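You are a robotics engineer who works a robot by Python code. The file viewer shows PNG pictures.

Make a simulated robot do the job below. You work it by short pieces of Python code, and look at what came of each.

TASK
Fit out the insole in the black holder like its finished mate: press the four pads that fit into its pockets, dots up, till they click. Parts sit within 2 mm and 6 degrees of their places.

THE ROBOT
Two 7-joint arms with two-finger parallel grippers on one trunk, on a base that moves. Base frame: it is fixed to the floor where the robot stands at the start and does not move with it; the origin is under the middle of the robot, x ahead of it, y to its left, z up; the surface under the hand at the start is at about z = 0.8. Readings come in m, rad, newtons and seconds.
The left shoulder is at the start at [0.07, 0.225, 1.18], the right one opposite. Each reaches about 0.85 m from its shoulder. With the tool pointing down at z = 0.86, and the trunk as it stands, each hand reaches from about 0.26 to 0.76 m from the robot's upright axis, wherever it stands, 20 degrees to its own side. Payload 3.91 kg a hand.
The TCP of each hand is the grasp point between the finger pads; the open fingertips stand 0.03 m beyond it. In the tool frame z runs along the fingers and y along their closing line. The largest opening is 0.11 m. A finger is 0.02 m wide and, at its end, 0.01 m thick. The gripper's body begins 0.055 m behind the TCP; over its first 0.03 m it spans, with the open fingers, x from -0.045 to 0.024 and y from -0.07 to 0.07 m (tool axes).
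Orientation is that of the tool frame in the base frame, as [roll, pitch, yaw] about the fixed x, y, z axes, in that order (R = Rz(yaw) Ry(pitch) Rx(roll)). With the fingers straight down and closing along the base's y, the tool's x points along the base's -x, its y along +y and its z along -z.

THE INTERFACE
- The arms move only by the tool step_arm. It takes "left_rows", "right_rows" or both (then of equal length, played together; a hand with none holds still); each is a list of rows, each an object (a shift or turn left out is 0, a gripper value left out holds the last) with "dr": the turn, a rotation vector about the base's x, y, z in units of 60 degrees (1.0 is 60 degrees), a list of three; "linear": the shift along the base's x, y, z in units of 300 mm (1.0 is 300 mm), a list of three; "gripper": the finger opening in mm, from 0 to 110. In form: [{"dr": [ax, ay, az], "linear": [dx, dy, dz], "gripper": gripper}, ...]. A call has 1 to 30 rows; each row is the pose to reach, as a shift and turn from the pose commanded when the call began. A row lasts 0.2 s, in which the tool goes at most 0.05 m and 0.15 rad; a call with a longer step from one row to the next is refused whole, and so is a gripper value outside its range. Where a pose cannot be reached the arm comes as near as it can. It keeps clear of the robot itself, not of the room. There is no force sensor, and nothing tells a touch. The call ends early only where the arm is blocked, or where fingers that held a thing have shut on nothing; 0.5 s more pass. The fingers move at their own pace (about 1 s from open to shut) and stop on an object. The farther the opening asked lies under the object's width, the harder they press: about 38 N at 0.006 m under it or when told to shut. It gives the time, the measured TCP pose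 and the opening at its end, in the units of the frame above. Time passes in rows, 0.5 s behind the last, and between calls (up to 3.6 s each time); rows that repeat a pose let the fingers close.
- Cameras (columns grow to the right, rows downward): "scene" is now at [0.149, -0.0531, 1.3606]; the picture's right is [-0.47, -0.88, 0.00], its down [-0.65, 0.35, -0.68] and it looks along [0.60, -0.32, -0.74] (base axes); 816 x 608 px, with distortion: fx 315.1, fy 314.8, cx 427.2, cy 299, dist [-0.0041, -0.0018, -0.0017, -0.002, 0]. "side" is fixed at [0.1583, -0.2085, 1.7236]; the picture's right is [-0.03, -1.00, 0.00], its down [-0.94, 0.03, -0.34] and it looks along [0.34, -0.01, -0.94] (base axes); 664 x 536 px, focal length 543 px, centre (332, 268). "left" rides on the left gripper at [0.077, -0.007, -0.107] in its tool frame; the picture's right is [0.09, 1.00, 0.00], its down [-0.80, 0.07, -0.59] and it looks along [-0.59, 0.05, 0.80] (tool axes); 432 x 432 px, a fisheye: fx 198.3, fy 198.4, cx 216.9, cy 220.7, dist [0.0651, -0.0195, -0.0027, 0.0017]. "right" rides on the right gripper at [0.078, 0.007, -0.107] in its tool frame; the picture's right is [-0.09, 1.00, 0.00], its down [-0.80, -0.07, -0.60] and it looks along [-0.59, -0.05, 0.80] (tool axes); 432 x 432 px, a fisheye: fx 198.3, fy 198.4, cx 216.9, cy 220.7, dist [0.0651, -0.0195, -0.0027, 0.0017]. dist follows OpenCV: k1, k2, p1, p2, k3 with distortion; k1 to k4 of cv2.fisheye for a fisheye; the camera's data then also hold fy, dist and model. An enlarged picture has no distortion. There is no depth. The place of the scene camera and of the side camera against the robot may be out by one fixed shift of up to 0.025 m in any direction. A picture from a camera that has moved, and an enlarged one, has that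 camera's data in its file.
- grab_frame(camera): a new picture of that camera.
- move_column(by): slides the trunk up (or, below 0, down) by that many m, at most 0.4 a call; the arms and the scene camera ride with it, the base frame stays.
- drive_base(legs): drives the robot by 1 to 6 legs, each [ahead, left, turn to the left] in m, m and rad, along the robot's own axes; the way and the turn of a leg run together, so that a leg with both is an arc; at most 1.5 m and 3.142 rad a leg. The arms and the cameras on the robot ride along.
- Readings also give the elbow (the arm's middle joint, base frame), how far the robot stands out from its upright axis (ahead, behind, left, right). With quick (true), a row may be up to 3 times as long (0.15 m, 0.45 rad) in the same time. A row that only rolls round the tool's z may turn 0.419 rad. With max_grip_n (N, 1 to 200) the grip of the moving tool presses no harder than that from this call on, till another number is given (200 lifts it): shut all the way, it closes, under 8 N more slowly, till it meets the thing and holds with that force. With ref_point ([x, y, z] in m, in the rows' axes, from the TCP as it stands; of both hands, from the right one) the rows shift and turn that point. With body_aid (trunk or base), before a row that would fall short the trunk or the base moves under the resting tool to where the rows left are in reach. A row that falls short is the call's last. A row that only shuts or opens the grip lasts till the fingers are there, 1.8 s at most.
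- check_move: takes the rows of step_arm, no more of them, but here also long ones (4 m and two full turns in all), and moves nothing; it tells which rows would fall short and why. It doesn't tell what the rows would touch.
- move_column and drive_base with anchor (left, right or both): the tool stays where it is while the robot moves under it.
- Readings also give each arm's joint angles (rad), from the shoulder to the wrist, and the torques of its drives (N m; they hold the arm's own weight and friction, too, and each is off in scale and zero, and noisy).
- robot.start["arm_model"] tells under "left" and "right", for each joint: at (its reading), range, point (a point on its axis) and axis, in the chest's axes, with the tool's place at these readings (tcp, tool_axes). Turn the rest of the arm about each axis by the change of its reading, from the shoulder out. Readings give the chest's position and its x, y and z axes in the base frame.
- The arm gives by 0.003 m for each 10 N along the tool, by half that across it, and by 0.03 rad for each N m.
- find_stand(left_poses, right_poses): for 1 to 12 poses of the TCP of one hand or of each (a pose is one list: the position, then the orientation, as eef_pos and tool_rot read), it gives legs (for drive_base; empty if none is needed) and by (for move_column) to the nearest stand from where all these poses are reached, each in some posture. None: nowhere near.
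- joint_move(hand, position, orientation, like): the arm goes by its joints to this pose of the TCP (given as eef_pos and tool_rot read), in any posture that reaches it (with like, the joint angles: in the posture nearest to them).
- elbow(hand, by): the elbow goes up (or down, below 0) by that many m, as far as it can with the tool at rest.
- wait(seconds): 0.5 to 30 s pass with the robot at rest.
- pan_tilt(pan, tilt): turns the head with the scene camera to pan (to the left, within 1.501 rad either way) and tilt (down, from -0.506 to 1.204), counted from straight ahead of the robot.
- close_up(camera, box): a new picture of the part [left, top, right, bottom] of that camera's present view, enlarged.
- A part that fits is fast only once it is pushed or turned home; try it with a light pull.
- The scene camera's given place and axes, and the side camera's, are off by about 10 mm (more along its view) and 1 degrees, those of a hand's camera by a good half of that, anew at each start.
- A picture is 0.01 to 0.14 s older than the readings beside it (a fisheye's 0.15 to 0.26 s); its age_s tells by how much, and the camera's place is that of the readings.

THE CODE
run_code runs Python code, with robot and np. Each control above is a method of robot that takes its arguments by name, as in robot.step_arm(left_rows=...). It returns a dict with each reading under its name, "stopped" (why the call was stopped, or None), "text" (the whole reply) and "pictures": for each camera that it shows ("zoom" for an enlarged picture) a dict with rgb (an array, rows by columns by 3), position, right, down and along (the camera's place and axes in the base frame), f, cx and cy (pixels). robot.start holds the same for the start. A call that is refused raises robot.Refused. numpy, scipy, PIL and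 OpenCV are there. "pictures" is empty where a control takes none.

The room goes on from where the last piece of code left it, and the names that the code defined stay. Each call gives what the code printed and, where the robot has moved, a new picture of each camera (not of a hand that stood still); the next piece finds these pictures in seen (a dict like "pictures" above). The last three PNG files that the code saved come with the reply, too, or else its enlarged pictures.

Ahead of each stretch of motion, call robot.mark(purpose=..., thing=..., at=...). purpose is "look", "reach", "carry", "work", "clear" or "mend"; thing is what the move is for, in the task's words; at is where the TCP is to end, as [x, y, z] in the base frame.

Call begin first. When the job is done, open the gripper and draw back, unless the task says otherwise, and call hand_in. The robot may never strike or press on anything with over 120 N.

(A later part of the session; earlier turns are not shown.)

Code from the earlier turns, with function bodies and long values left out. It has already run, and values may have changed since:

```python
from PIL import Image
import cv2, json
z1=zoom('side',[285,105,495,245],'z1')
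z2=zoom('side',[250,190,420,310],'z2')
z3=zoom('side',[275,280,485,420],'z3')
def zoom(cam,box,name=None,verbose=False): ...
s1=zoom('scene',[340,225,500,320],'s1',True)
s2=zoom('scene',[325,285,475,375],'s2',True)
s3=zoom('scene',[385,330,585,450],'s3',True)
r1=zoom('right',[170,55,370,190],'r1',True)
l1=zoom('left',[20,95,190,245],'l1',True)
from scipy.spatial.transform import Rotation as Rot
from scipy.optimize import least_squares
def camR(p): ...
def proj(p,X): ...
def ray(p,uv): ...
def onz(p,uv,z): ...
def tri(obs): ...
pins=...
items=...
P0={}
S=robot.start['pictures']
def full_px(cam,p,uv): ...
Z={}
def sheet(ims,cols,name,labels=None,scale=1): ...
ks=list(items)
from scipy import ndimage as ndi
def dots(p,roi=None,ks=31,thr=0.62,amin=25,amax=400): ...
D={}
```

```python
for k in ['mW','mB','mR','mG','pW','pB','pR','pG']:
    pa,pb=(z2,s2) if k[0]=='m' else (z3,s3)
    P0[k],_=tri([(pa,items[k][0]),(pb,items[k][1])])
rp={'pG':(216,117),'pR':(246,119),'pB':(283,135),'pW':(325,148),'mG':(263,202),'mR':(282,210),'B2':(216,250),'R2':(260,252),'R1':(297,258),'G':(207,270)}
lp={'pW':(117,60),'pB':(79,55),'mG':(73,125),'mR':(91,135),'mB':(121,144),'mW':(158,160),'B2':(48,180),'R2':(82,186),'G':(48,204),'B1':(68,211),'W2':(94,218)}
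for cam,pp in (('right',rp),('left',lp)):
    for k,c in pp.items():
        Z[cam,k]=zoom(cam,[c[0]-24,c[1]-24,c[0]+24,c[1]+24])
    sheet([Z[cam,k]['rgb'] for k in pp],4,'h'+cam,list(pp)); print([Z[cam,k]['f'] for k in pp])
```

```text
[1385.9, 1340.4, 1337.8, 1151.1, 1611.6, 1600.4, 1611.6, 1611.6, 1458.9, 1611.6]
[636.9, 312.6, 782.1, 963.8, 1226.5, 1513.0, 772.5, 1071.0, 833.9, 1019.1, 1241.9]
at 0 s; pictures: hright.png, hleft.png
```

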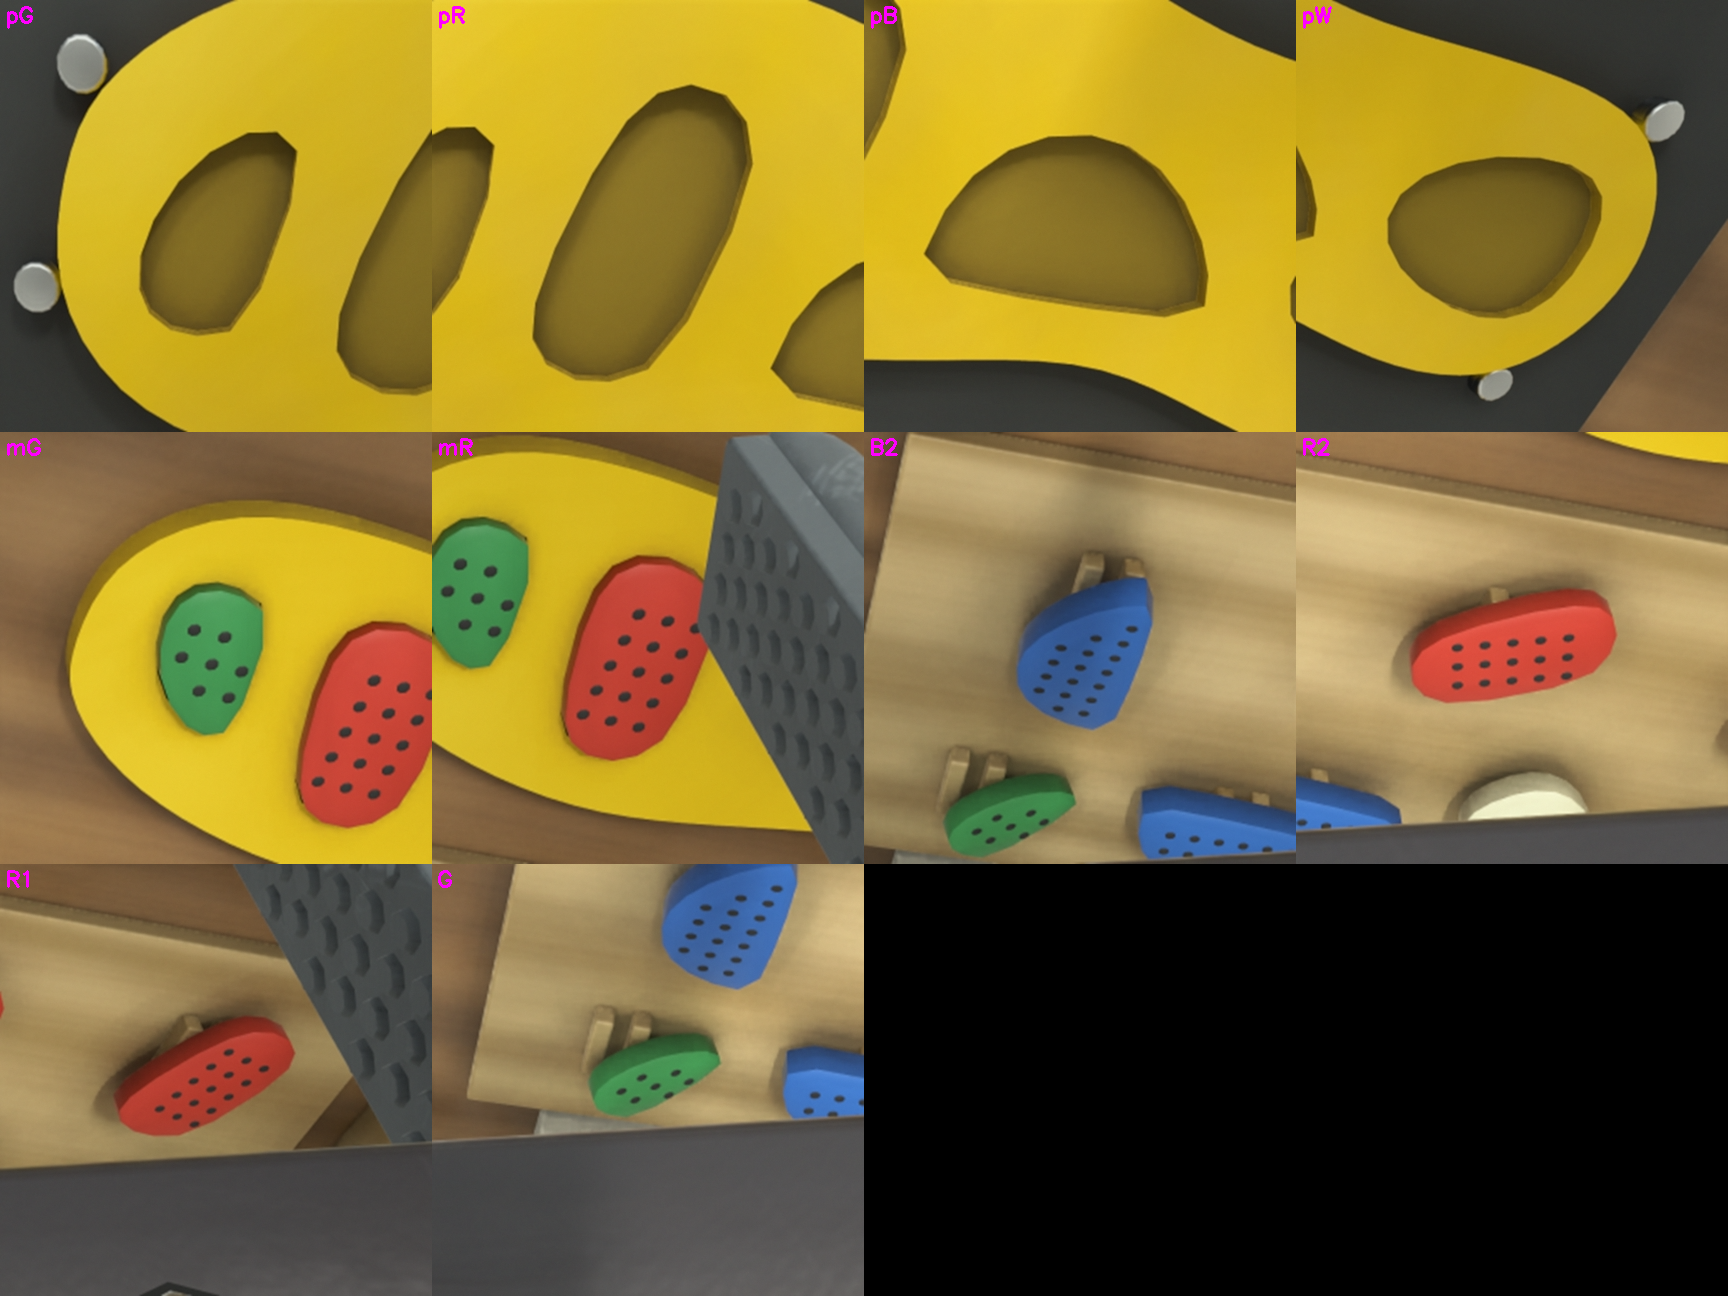

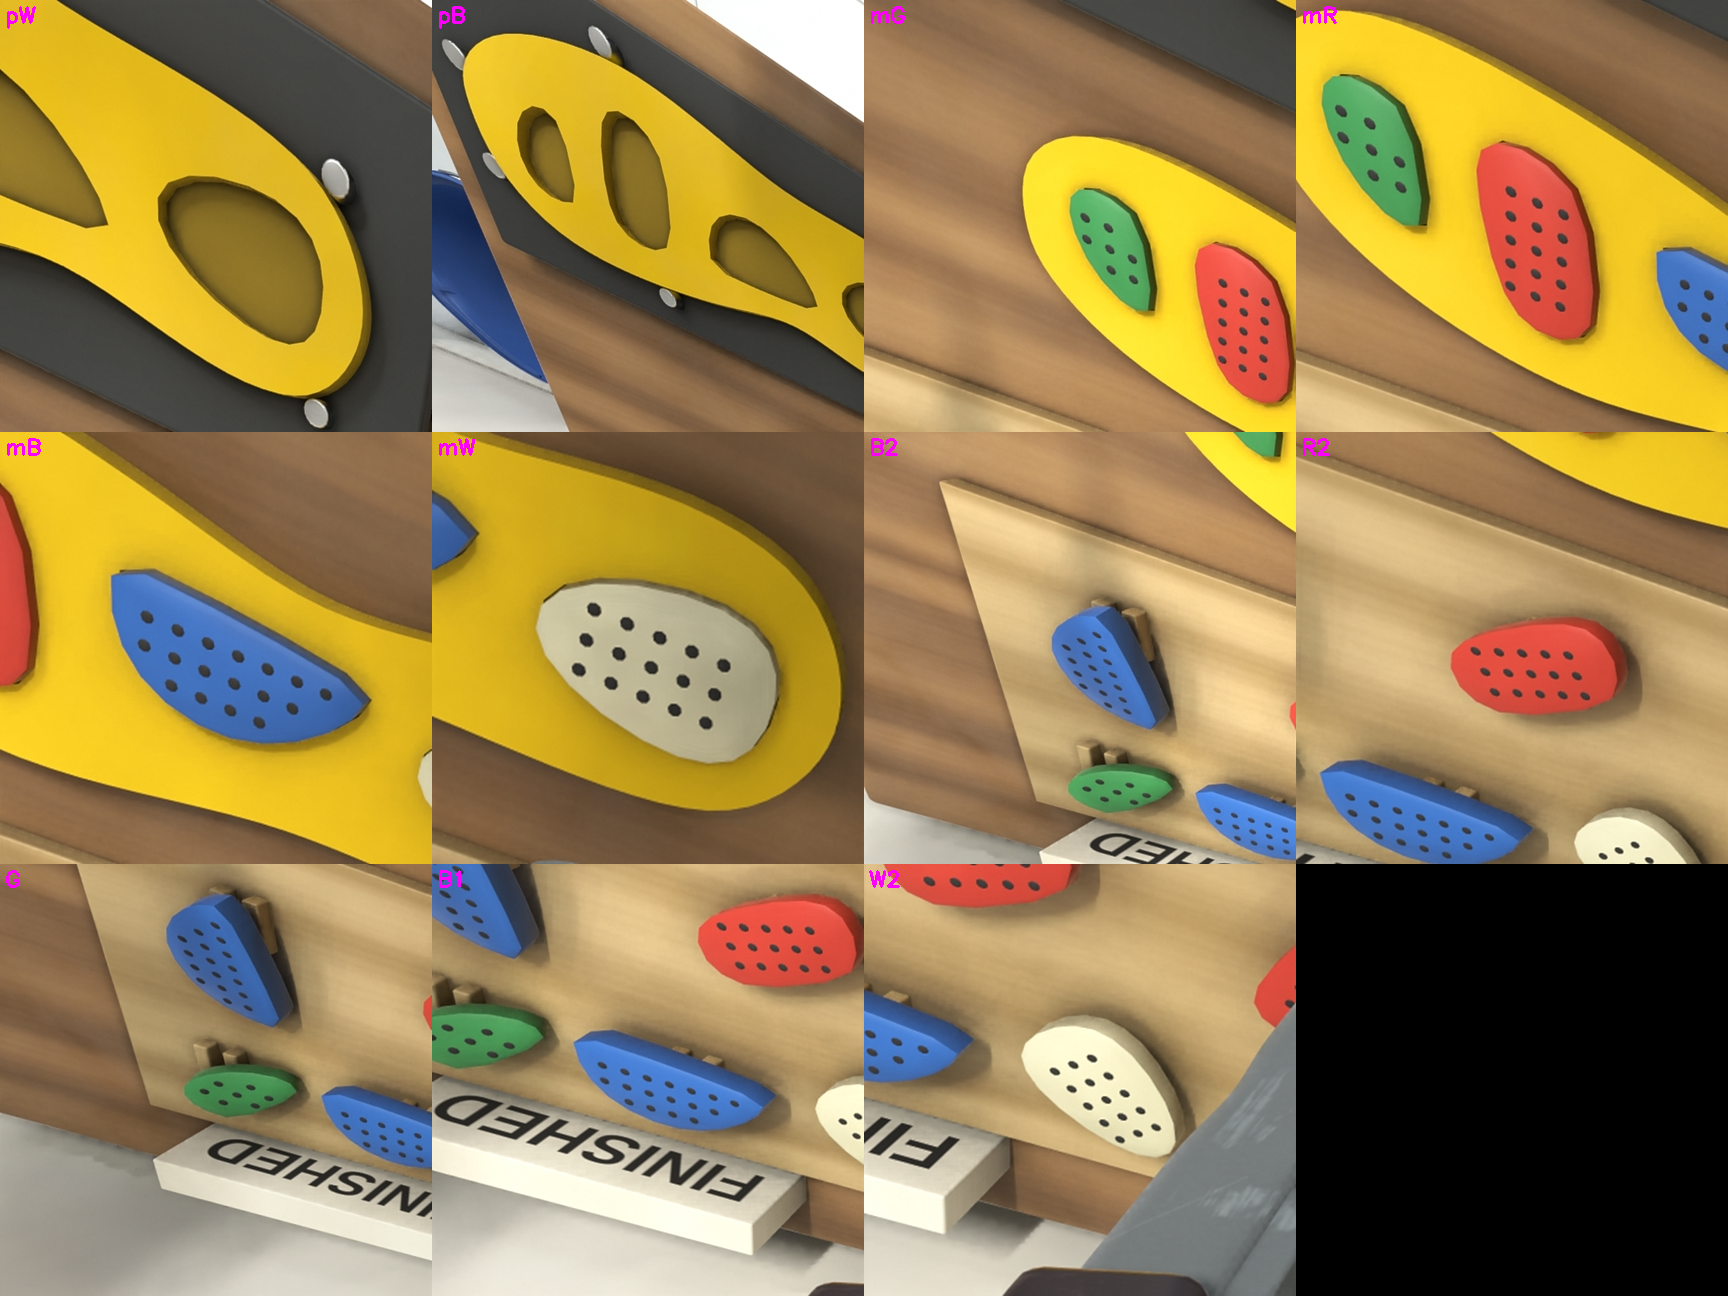

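```python
from scipy.optimize import linear_sum_assignment
gW=[(i,j) for i in range(-2,3) for j in (-1,0,1)]
gR=[(i,j) for j in range(-2,3) for i in (-1,0,1)]
gBm=[(i,-1) for i in range(-3,4)]+[(i,0) for i in range(-2,4)]+[(i,1) for i in range(-1,3)]
gGm=[(-1,1),(0,1),(-1,0),(0,0),(1,0),(0,-1),(1,-1)]
mir=lambda g:[(i,-j) for i,j in g]
gW1=[(i,0) for i in range(-3,4)]+[(i,j) for i in range(-3,3) for j in(-1,1)]+[(i,j) for i in range(-2,2) for j in(-2,2)]
GR={'W1':gW1,'W2':gW,'mW':gW,'B1':gBm,'mB':gBm,'B2':mir(gBm),'G':mir(gGm),'mG':gGm,'R1':gR,'R2':gR,'mR':gR}
GR={k:np.c_[np.array(v,float),np.zeros(len(v))] for k,v in GR.items()}
yaw0={'W1':-88,'W2':27,'B1':-108,'B2':-12,'G':-150,'R1':-125,'R2':-178,'mW':-108,'mB':-108,'mR':-108,'mG':-108}
def nrm(p,uv): return (np.atleast_2d(uv)+0.5-[p['cx'],p['cy']])/p['f']
views={c:dict(cam=c,pos=np.array(S[c]['position']),R=camR(S[c])) for c in ['side','scene','right','left']}
OBS=[]  # view,obj,idx array,norm uv,sigma
for cam in ['side','scene']:
  for k in GR:
    p=Z[cam,k]; d=D[cam,k]; g=GR[k]; H,W=p['rgb'].shape[:2]
    X=onz(p,d,0.815)[:,:2]; best=None
    for dy in range(-30,31,3):
        gg=(g*0.008)@Rot.from_euler('z',yaw0[k]+dy,degrees=True).as_matrix().T
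        for c in X:
            C=np.linalg.norm(gg[:,None,:2]+c-X[None],axis=2); a,b=linear_sum_assignment(C**2); e=np.sqrt((C[a,b]**2).mean())
            if best is None or e<best[0]: best=(e,dy,a,b)
    print(cam,k,round(best[0]*1000,2),yaw0[k]+best[1])
    OBS.append((cam,k,best[2],nrm(p,d[best[3]]),0.4/p['f']))
```

```text
side W1 0.27 -88
side W2 0.25 24
side mW 0.2 -111
side B1 0.29 -108
side mB 0.26 -111
side B2 1.76 -21
side G 0.77 -144
side mG 0.14 -111
side R1 0.21 -125
side R2 0.22 -178
side mR 0.2 -111
scene W1 0.31 -88
scene W2 0.24 24
scene mW 0.16 -111
scene B1 0.3 -108
scene mB 0.19 -111
scene B2 3.35 -18
scene G 1.62 -138
scene mG 0.13 -111
scene R1 0.21 -125
scene R2 0.21 -178
scene mR 0.22 -111
at 0 s; pictures: none, as the robot has not moved
```

```python
def match_aff(p,d,g,yaw,z=0.815):
    X=onz(p,d,z)[:,:2]; best=None
    for dy in range(-21,22,3):
      for sx in (0.75,0.87,1,1.15):
        gg=(g*0.008*[sx,1,1])@Rot.from_euler('z',yaw+dy,degrees=True).as_matrix().T
        for c in X:
            C=np.linalg.norm(gg[:,None,:2]+c-X[None],axis=2); a,b=linear_sum_assignment(C**2)
            A=np.c_[g[a,:2],np.ones(len(a))]; M=np.linalg.lstsq(A,X[b],rcond=None)[0]; e=np.sqrt(((A@M-X[b])**2).mean())
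            if best is None or e<best[0]: best=(e,dy,a,b)
    return best
OBS=[o for o in OBS if o[1] not in('B2','G')]
for cam in ['side','scene']:
  for k in ('B2','G'):
    p=Z[cam,k]; d=D[cam,k]; best=match_aff(p,d,GR[k],yaw0[k]); print(cam,k,best[0])
    OBS.append((cam,k,best[2],nrm(p,d[best[3]]),0.4/p['f']))
# pins as free points
def pin_c(p,uv,rad):
    im=p['rgb'].astype(float); m=(im.min(2)>95)&(im[...,2]>0.75*im[...,1])
    m=ndi.binary_opening(m,iterations=2)
    lab,n=ndi.label(m); l=lab[int(uv[1]),int(uv[0])]
    assert l>0
    cy,cx=ndi.center_of_mass(lab==l); return np.array([cx,cy]),(lab==l).sum()
for n,(a,b,c,d) in enumerate(pins):
    GR['pin%d'%n]=np.zeros((1,3))
    for cam,p,uv in (('side',z3,a),('scene',s3,b),('right',r1,c),('left',l1,d)):
        if cam=='left' and n>2: continue
        cc=full_px(cam,p,uv); h=40 if cam in('side','scene') else 14
        q=zoom(cam,[cc[0]-h,cc[1]-h,cc[0]+h,cc[1]+h]); u=proj(q,p['position']+ray(p,uv))[0]
        u2,ar=pin_c(q,u,20); print(n,cam,(u2-u).round(1),ar,q['f'])
        OBS.append((cam,'pin%d'%n,np.array([0]),nrm(q,u2),0.7/q['f']))
    P0['pin%d'%n]=tri([(z3,a),(s3,b),(r1,c),(l1,d)])[0]
ST={'cam':{c:np.zeros(6) for c in views},'s':0.008,'obj':{},'view':{}}
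for k in GR:
    ST['obj'][k]=np.r_[P0[k][:2],0.82,0,0,np.radians(yaw0.get(k,0))]
def vpose(v,ST=ST):
    V=views[v]; c=ST['cam'][V['cam']]; R=V['R']@Rot.from_rotvec(c[3:]).as_matrix(); t=V['pos']+V['R']@c[:3]
    if v in ST['view']:
        e=ST['view'][v]; R=Rot.from_rotvec(e[3:]).as_matrix()@R; t=t+e[:3]
    return R,t
def oR(o): return Rot.from_rotvec([o[3],o[4],0]).as_matrix()@Rot.from_euler('z',o[5]).as_matrix()
def opts(k,ST=ST):
    o=ST['obj'][k]; return o[:3]+(GR[k]*ST['s'])@oR(o).T
PRI={'side':[.015,.015,.02,.015,.015,.015],'scene':[.015,.015,.02,.015,.015,.015],'right':[.004,.004,.006,.008,.008,.008],'left':[.004,.004,.006,.008,.008,.008]}
FLAT=['mW','mB','mR','mG']
def BA(verbose=True,s_sig=0.0003):
    cams=list(ST['cam']); objs=sorted({o[1] for o in OBS}); vs=list(ST['view'])
    def un(x):
        T={'cam':{},'obj':{},'view':{},'s':x[0]};i=1
        for grp,keys in(('cam',cams),('obj',objs),('view',vs)):
            for c in keys: T[grp][c]=x[i:i+6];i+=6
        return T
    x0=np.concatenate([[ST['s']]]+[ST['cam'][c] for c in cams]+[ST['obj'][k] for k in objs]+[ST['view'][v] for v in vs])
    def res(x,det=False):
        T=un(x); VP={v:vpose(v,T) for v in views}; OP={k:opts(k,T) for k in objs}; r=[]
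        for v,k,idx,uv,sg in OBS:
            R,t=VP[v]; c=(OP[k][idx]-t)@R; r.append(((c[:,:2]/c[:,2:]-uv)/sg).ravel())
        if det: return r
        for c in cams: r.append(T['cam'][c]/PRI[c])
        for v in vs: r.append(T['view'][v]/views[v].get('sig',[.0005]*3+[.002]*3))
        for k in objs:
            if k.startswith('pin'): r.append(T['obj'][k][3:]); r.append([(T['obj'][k][2]-T['obj']['pin0'][2])/0.0002])
            if k in FLAT: r.append(T['obj'][k][3:5]/0.003)
        r.append([(T['s']-0.008)/s_sig])
        return np.concatenate(r)
    sol=least_squares(res,x0,x_scale=0.01,method='lm'); T=un(sol.x)
    for g in('cam','obj','view'): ST[g].update(T[g])
    ST['s']=T['s']
    sd=un(np.sqrt(np.diag(np.linalg.inv(sol.jac.T@sol.jac))))
    if verbose:
        print('cost',sol.cost,len(sol.fun),'s',T['s'],sd['s'])
        for c in cams: print(c,T['cam'][c][:3]*1000,np.degrees(T['cam'][c][3:]),'sd',sd['cam'][c][:3]*1000)
        for v in vs: print(v,T['view'][v][:3]*1000,np.degrees(T['view'][v][3:]))
        for k in objs: print(k,T['obj'][k][:3],np.degrees(T['obj'][k][3:]).round(1),'sd',(sd['obj'][k][:3]*1000).round(1))
        print([(o[0],o[1],round(float(np.sqrt((r**2).mean())),1)) for o,r in zip(OBS,res(sol.x,True)) if np.sqrt((r**2).mean())>1.5])
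BA()
```

```text
side B2 3.091731601304856e-05
side G 1.0788378234733595e-05
scene B2 4.452073362834514e-05
scene G 3.612048694144254e-05
0 side [-0.6  1.4] 1025 3640.4
0 scene [0.2 0.7] 982 2374.9
0 right [-0.8 -5.5] 1460 1611.6
0 left [ 3.7 -1.5] 2651 1477.5
1 side [1.2 2.5] 1093 3640.4
1 scene [ 0.1 -0.8] 1265 2367.4
1 right [-6.5  3.7] 2223 1611.6
1 left [-5.2 -0.9] 2106 1051.6
2 side [0.5 2.1] 1072 3640.4
2 scene [0.7 0.1] 847 2372.5
2 right [-1.2 -1.3] 1678 1611.6
2 left [-1.7 -1.7] 265 364.5
3 side [-0.6  0.8] 1203 3640.4
3 scene [ 1.7 -0.2] 1175 2359.9
3 right [-5.1  4.1] 3243 1611.6
4 side [0.6 1.4] 1144 3640.4
4 scene [-0.6  1. ] 864 2364.9
4 right [ 2.1 -1.5] 2275 1611.6
5 side [-0.9  2.7] 1160 3640.4
5 scene [-0.5  0.5] 994 2362.3
5 right [1.3 3.4] 2923 1611.6
cost 13.309293052206886 767 s 0.008077003675098022 0.00010098877526668152
side [-16.7766 -12.0241  -1.2883] [ 0.2461 -0.0958  0.0464] sd [3.542  3.8418 7.7982]
scene [-6.0387 -3.0369 -7.0796] [ 0.2768  0.3331 -0.1388] sd [3.3811 3.4116 5.2407]
right [-0.3369 -1.3218  5.9933] [-0.2334  0.3437  0.1719] sd [3.6279 3.1043 4.2063]
left [-1.0533  0.0577 -6.1439] [0.1835 0.3548 0.2828] sd [3.5258 3.1716 4.3269]
B1 [ 0.7205 -0.3647  0.8301] [  -0.    -0.1 -108.3] sd [6.  4.1 6.2]
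B2 [ 0.6269 -0.4067  0.8299] [  3.9  11.3 -21.6] sd [5.1 4.2 6.2]
G [ 0.6998 -0.4357  0.827 ] [ -17.4    5.4 -152.4] sd [5.8 4.6 6.2]
R1 [ 0.6845 -0.1944  0.8282] [   0.    -0.1 -125.2] sd [5.6 3.3 6.2]
R2 [ 0.6469 -0.2977  0.8282] [   0.    -0.1 -178.3] sd [5.2 3.5 6.2]
W1 [ 0.7728 -0.2065  0.8282] [ -0.   -0.1 -88.3] sd [6.5 3.6 6.2]
W2 [ 0.739  -0.2847  0.8285] [-0.  -0.  24.6] sd [6.1 3.7 6.2]
mB [ 0.5551 -0.1855  0.8195] [   0.    -0.  -110.2] sd [4.4 3.  6.3]
mG [ 0.5065 -0.2977  0.8171] [   0.    -0.  -110.2] sd [4.1 3.3 6.3]
mR [ 0.533  -0.2547  0.8172] [  -0.    -0.  -110.2] sd [4.3 3.1 6.3]
mW [ 0.5857 -0.1107  0.8176] [   0.     0.  -110.2] sd [4.7 3.2 6.3]
pin0 [ 0.4342 -0.168   0.8215] [0. 0. 0.] sd [3.7 2.9 6.2]
pin1 [ 0.3643 -0.1436  0.8215] [0. 0. 0.] sd [3.5 2.9 6.2]
pin2 [ 0.3898 -0.3474  0.8215] [0. 0. 0.] sd [3.6 3.5 6.2]
pin3 [ 0.2859 -0.3152  0.8216] [0. 0. 0.] sd [3.6 3.3 6.2]
pin4 [ 0.3373 -0.4199  0.8215] [0. 0. 0.] sd [3.6 4.1 6.2]
pin5 [ 0.2981 -0.404   0.8215] [0. 0. 0.] sd [3.6 3.9 6.2]
[]
at 0 s; pictures: 080_zoom.png, 081_zoom.png, 082_zoom.png
```

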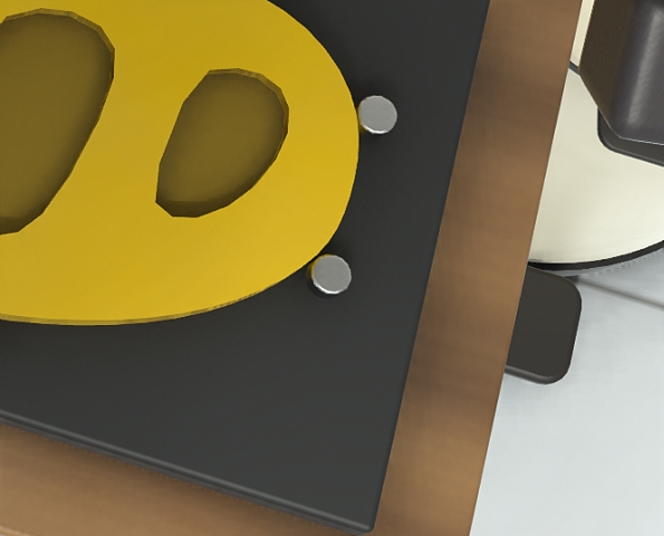

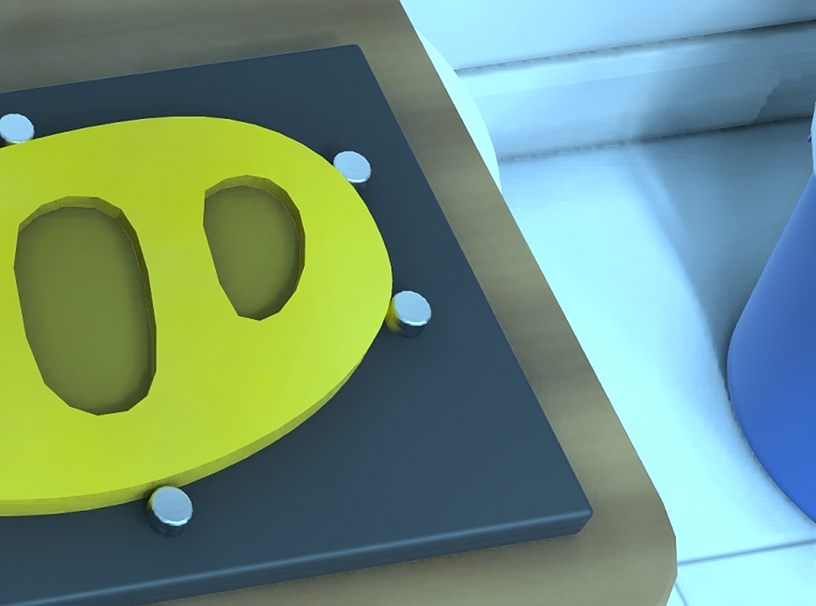

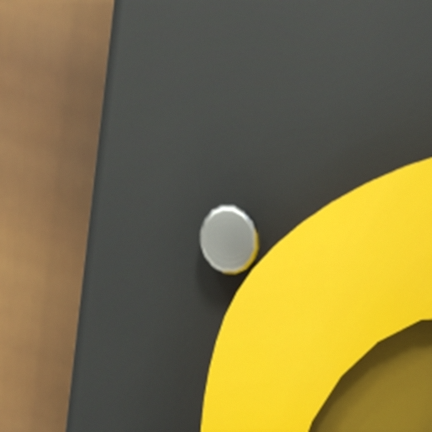

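```python
def vproj(v,p,X):
    R,t=vpose(v); c=(np.atleast_2d(X)-t)@R
    return c[:,:2]/c[:,2:]*p['f']+[p['cx'],p['cy']]-0.5
def vray(v,p,uv):
    R,t=vpose(v); n=nrm(p,np.array(uv,float)); d=np.c_[n,np.ones(len(n))]@R.T
    return t,d/np.linalg.norm(d,axis=1)[:,None]
def vonz(v,p,uv,z):
    t,d=vray(v,p,uv); return t+d*((z-t[2])/d[:,2])[:,None]
def vtri(obs):
    A=np.zeros((3,3));b=np.zeros(3);L=[]
    for v,p,uv in obs:
        t,d=vray(v,p,uv); d=d[0]; M=np.eye(3)-np.outer(d,d); A+=M; b+=M@t; L.append((t,d))
    X=np.linalg.solve(A,b)
    return X,np.array([np.linalg.norm(np.cross(X-t,d)) for t,d in L])*1000
def vfull(v,X):
    R,t=vpose(v); q=dict(S[views[v]['cam']]); q.update(position=t,right=R[:,0],down=R[:,1],along=R[:,2]); return proj(q,X)
def vzoom(v,X,rad):
    cam=views[v]['cam']; X=np.array(X); c=vfull(v,X)[0]; R,t=vpose(v)
    h=max(rad/np.linalg.norm(X-t)*S[cam]['f'],20); H,W=S[cam]['rgb'].shape[:2]
    return zoom(cam,[max(0,c[0]-h),max(0,c[1]-h),min(W,c[0]+h),min(H,c[1]+h)])
def find_dots(v,p,X,maxshift=1.5):
    u=vproj(v,p,X); sp=np.sort(np.linalg.norm(u[:,None]-u[None],axis=2),1)[:,1].mean()
    R,t=vpose(v); px=p['f']/((X.mean(0)-t)@R)[2]*0.008
    d=dots(p,ks=int(px*0.9)//2*2+1,thr=0.66,amin=max(5,0.02*px*px),amax=0.35*px*px)
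    if len(d)<3: return None
    best=None
    for i in range(len(u)):
        for q in d:
            sh=q-u[i]
            if np.linalg.norm(sh)>maxshift*px: continue
            C=np.linalg.norm(u[:,None]+sh-d[None],axis=2); ok=C.min(1)<0.25*sp
            sc=ok.sum()-C.min(1)[ok].mean()/sp-0.2*np.linalg.norm(sh)/px
            if best is None or sc>best[0]: best=(sc,np.where(ok)[0],d[C.argmin(1)[ok]],sh/px*8)
    return best
def add_dots(v,p,k,maxshift=1.5,minn=5):
    b=find_dots(v,p,opts(k),maxshift)
    if b is None or len(b[1])<minn: print(v,k,'none'); return
    print(v,k,len(b[1]),'of',len(GR[k]),'shift mm',b[3].round(1))
    OBS.append((v,k,b[1],nrm(p,b[2]),0.4/min(p['f'],1200 if views[v]['cam'] in('left','right') else 4000)))
for cam,pp in (('right',rp),('left',lp)):
    for k in pp:
        if k in GR: add_dots(cam,Z[cam,k],k)
BA(s_sig=0.00002)
tcp=np.array(robot.start['right_eef_pos'])
f1=vzoom('scene',tcp+[0,0.06,-0.02],0.03); f2=vzoom('side',tcp+[0,0.06,-0.02],0.03); f3=vzoom('right',tcp+[0,0.06,-0.02],0.03)
f4=vzoom('scene',tcp+[0,-0.06,-0.02],0.03); f5=vzoom('right',tcp+[0,-0.06,-0.02],0.03)
def toolR(r): return Rot.from_euler('xyz',r).as_matrix()
def draw_fingers(v,p,tcp,R,gap,im=None):
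    im=p['rgb'].copy() if im is None else im
    for s in(-1,1):
        c=np.array([[-.01,s*gap/2,.03],[.01,s*gap/2,.03],[.01,s*(gap/2+.01),.03],[-.01,s*(gap/2+.01),.03]])
        u=vproj(v,p,tcp+c@R.T); cv2.polylines(im,[(u*16).astype(np.int32)],True,(255,0,0),1,cv2.LINE_AA,4)
    return im
R0=toolR(robot.start['right_tool_rot'])
sheet([draw_fingers(v,p,tcp,R0,0.11) for v,p in(('scene',f1),('side',f2),('right',f3),('scene',f4),('right',f5))],3,'f')
```

```text
right mG 7 of 7 shift mm [-0.  -0.2]
right mR 15 of 15 shift mm [-0.2 -0.3]
right B2 17 of 17 shift mm [ 0.1 -0.5]
right R2 15 of 15 shift mm [-0.1 -0.6]
right R1 15 of 15 shift mm [-0.4 -0.6]
right G 7 of 7 shift mm [ 0.1 -0.8]
left mG 7 of 7 shift mm [-0.8  0.1]
left mR 15 of 15 shift mm [-0.6  0.2]
left mB 17 of 17 shift mm [-0.2  0.1]
left mW 15 of 15 shift mm [-0.2 -0.1]
left B2 15 of 17 shift mm [-1.9  1.1]
left R2 15 of 15 shift mm [-1.1  0.8]
left G 7 of 7 shift mm [-2.7  1.6]
left B1 17 of 17 shift mm [-2.   1.7]
left W2 15 of 15 shift mm [-1.2  1.4]
cost 33.342795437767215 1165 s 0.008003164489264197 1.963833768546782e-05
side [-17.2934 -10.4131   3.8957] [ 0.2692 -0.1202 -0.0599] sd [3.0359 3.0999 4.1953]
scene [-5.7702 -1.7956 -5.0812] [ 0.3284  0.2922 -0.2362] sd [3.0991 2.8433 4.0008]
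right [ 2.1165 -2.5084  5.1956] [-0.4088  0.3637  0.0558] sd [2.7979 2.8458 4.0913]
left [-3.707   1.1248 -6.5056] [0.581  0.6472 0.4794] sd [2.8277 2.827  4.0782]
B1 [ 0.7163 -0.3618  0.8334] [  -0.    -0.2 -108.2] sd [3.5 3.3 3.8]
B2 [ 0.6238 -0.4036  0.833 ] [  3.8  11.3 -21.4] sd [3.5 3.1 3.8]
G [ 0.6959 -0.4322  0.8303] [ -17.6    5.5 -152.4] sd [3.6 3.3 3.8]
R1 [ 0.6805 -0.1932  0.8311] [  -0.    -0.1 -125.1] sd [3.4 3.2 3.8]
R2 [ 0.6434 -0.2956  0.8312] [  -0.    -0.1 -178.2] sd [3.4 3.1 3.8]
W1 [ 0.768  -0.205   0.8312] [ -0.1  -0.1 -88.2] sd [3.5 3.4 3.8]
W2 [ 0.7347 -0.2825  0.8315] [-0.  -0.1 24.7] sd [3.5 3.3 3.8]
mB [ 0.5523 -0.1845  0.8223] [  -0.    -0.  -110.1] sd [3.4 2.9 3.8]
mG [ 0.5042 -0.2958  0.8202] [   0.    -0.  -110.1] sd [3.4 2.9 3.8]
mR [ 0.5305 -0.2532  0.8201] [  -0.    -0.1 -110.1] sd [3.4 2.9 3.8]
mW [ 0.5825 -0.1104  0.8204] [  -0.    -0.  -110.1] sd [3.4 3.  3.8]
pin0 [ 0.4324 -0.1674  0.8244] [0. 0. 0.] sd [3.3 2.8 3.8]
pin1 [ 0.363  -0.1434  0.8244] [0. 0. 0.] sd [3.3 2.8 3.8]
pin2 [ 0.3888 -0.3453  0.8244] [0. 0. 0.] sd [3.4 2.8 3.8]
pin3 [ 0.2856 -0.3136  0.8245] [0. 0. 0.] sd [3.4 2.8 3.8]
pin4 [ 0.3368 -0.4173  0.8244] [0. 0. 0.] sd [3.5 2.8 3.8]
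pin5 [ 0.2979 -0.4016  0.8244] [0. 0. 0.] sd [3.5 2.8 3.8]
[]
at 0 s; pictures: none, as the robot has not moved
```

View /workdir/runs/start0/f.png

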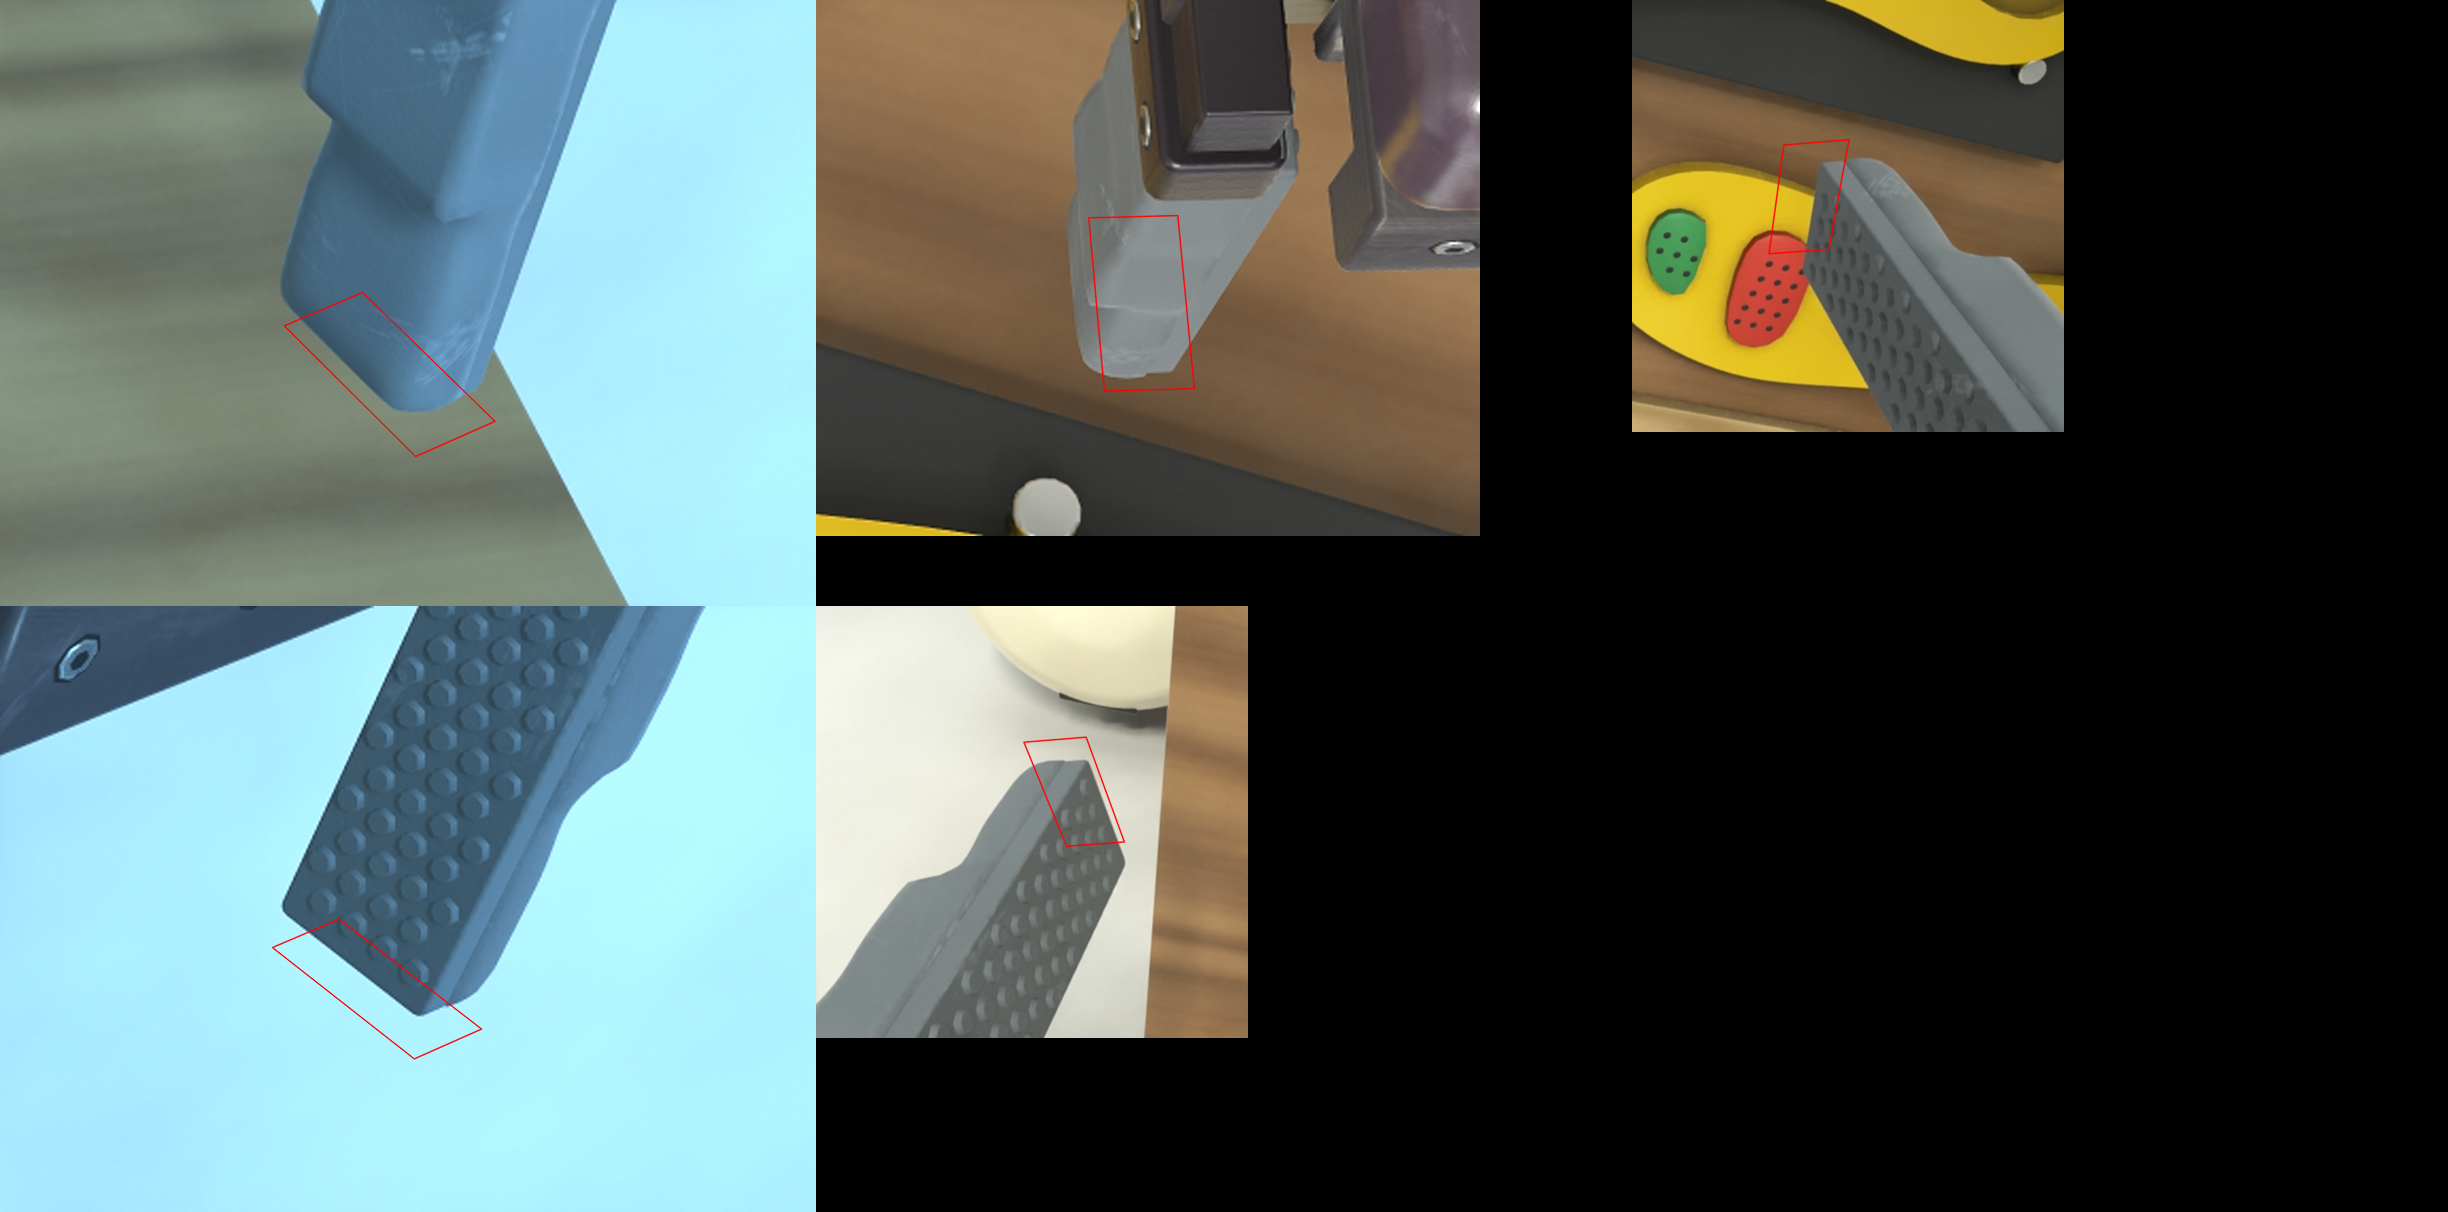

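```python
FO={(1,-1):[('scene',f4,(420,412)),('right',f5,(272,154))],(-1,-1):[('scene',f4,(280.5,303)),('right',f5,(310,257))],(1,1):[('scene',f1,(481,388)),('right',f3,(189,162)),('side',f2,(357,371))]}
for k,o in FO.items():
    X,e=vtri(o); print(k,X,(X-tcp)@R0*1000,e)
print(tcp,robot.start['right_tool_rot'])
print((views['right']['pos']-tcp)@R0,(vpose('right')[1]-tcp)@R0)
tl=np.array(robot.start['left_eef_pos']); Rl=toolR(robot.start['left_tool_rot'])
g1=vzoom('scene',tl+[0,0.06,-0.02],0.03); g3=vzoom('left',tl+[0,0.06,-0.02],0.03)
g4=vzoom('scene',tl+[0,-0.06,-0.02],0.03); g5=vzoom('left',tl+[0,-0.06,-0.02],0.03); g6=vzoom('side',tl+[0,-0.06,-0.02],0.03);g2=vzoom('side',tl+[0,0.06,-0.02],0.03)
sheet([draw_fingers(v,p,tl,Rl,0.11) for v,p in(('scene',g1),('side',g2),('left',g3),('scene',g4),('side',g6),('left',g5))],3,'f2')
```

```text
(1, -1) [ 0.3532 -0.4359  1.0332] [  9.6547 -52.689   23.3158] [0.1733 0.1733]
(-1, -1) [ 0.3725 -0.4359  1.0332] [ -9.6599 -52.6222  23.2073] [0.087 0.087]
(1, 1) [ 0.353  -0.3246  1.0333] [ 9.8525 58.5966 23.4543] [0.113  0.1288 0.2125]
[ 0.3629 -0.3833  1.0566] [3.139, -0.002, 3.141]
[ 0.0776  0.0069 -0.108 ] [ 0.0764  0.0089 -0.1024]
at 0 s; pictures: none, as the robot has not moved
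```

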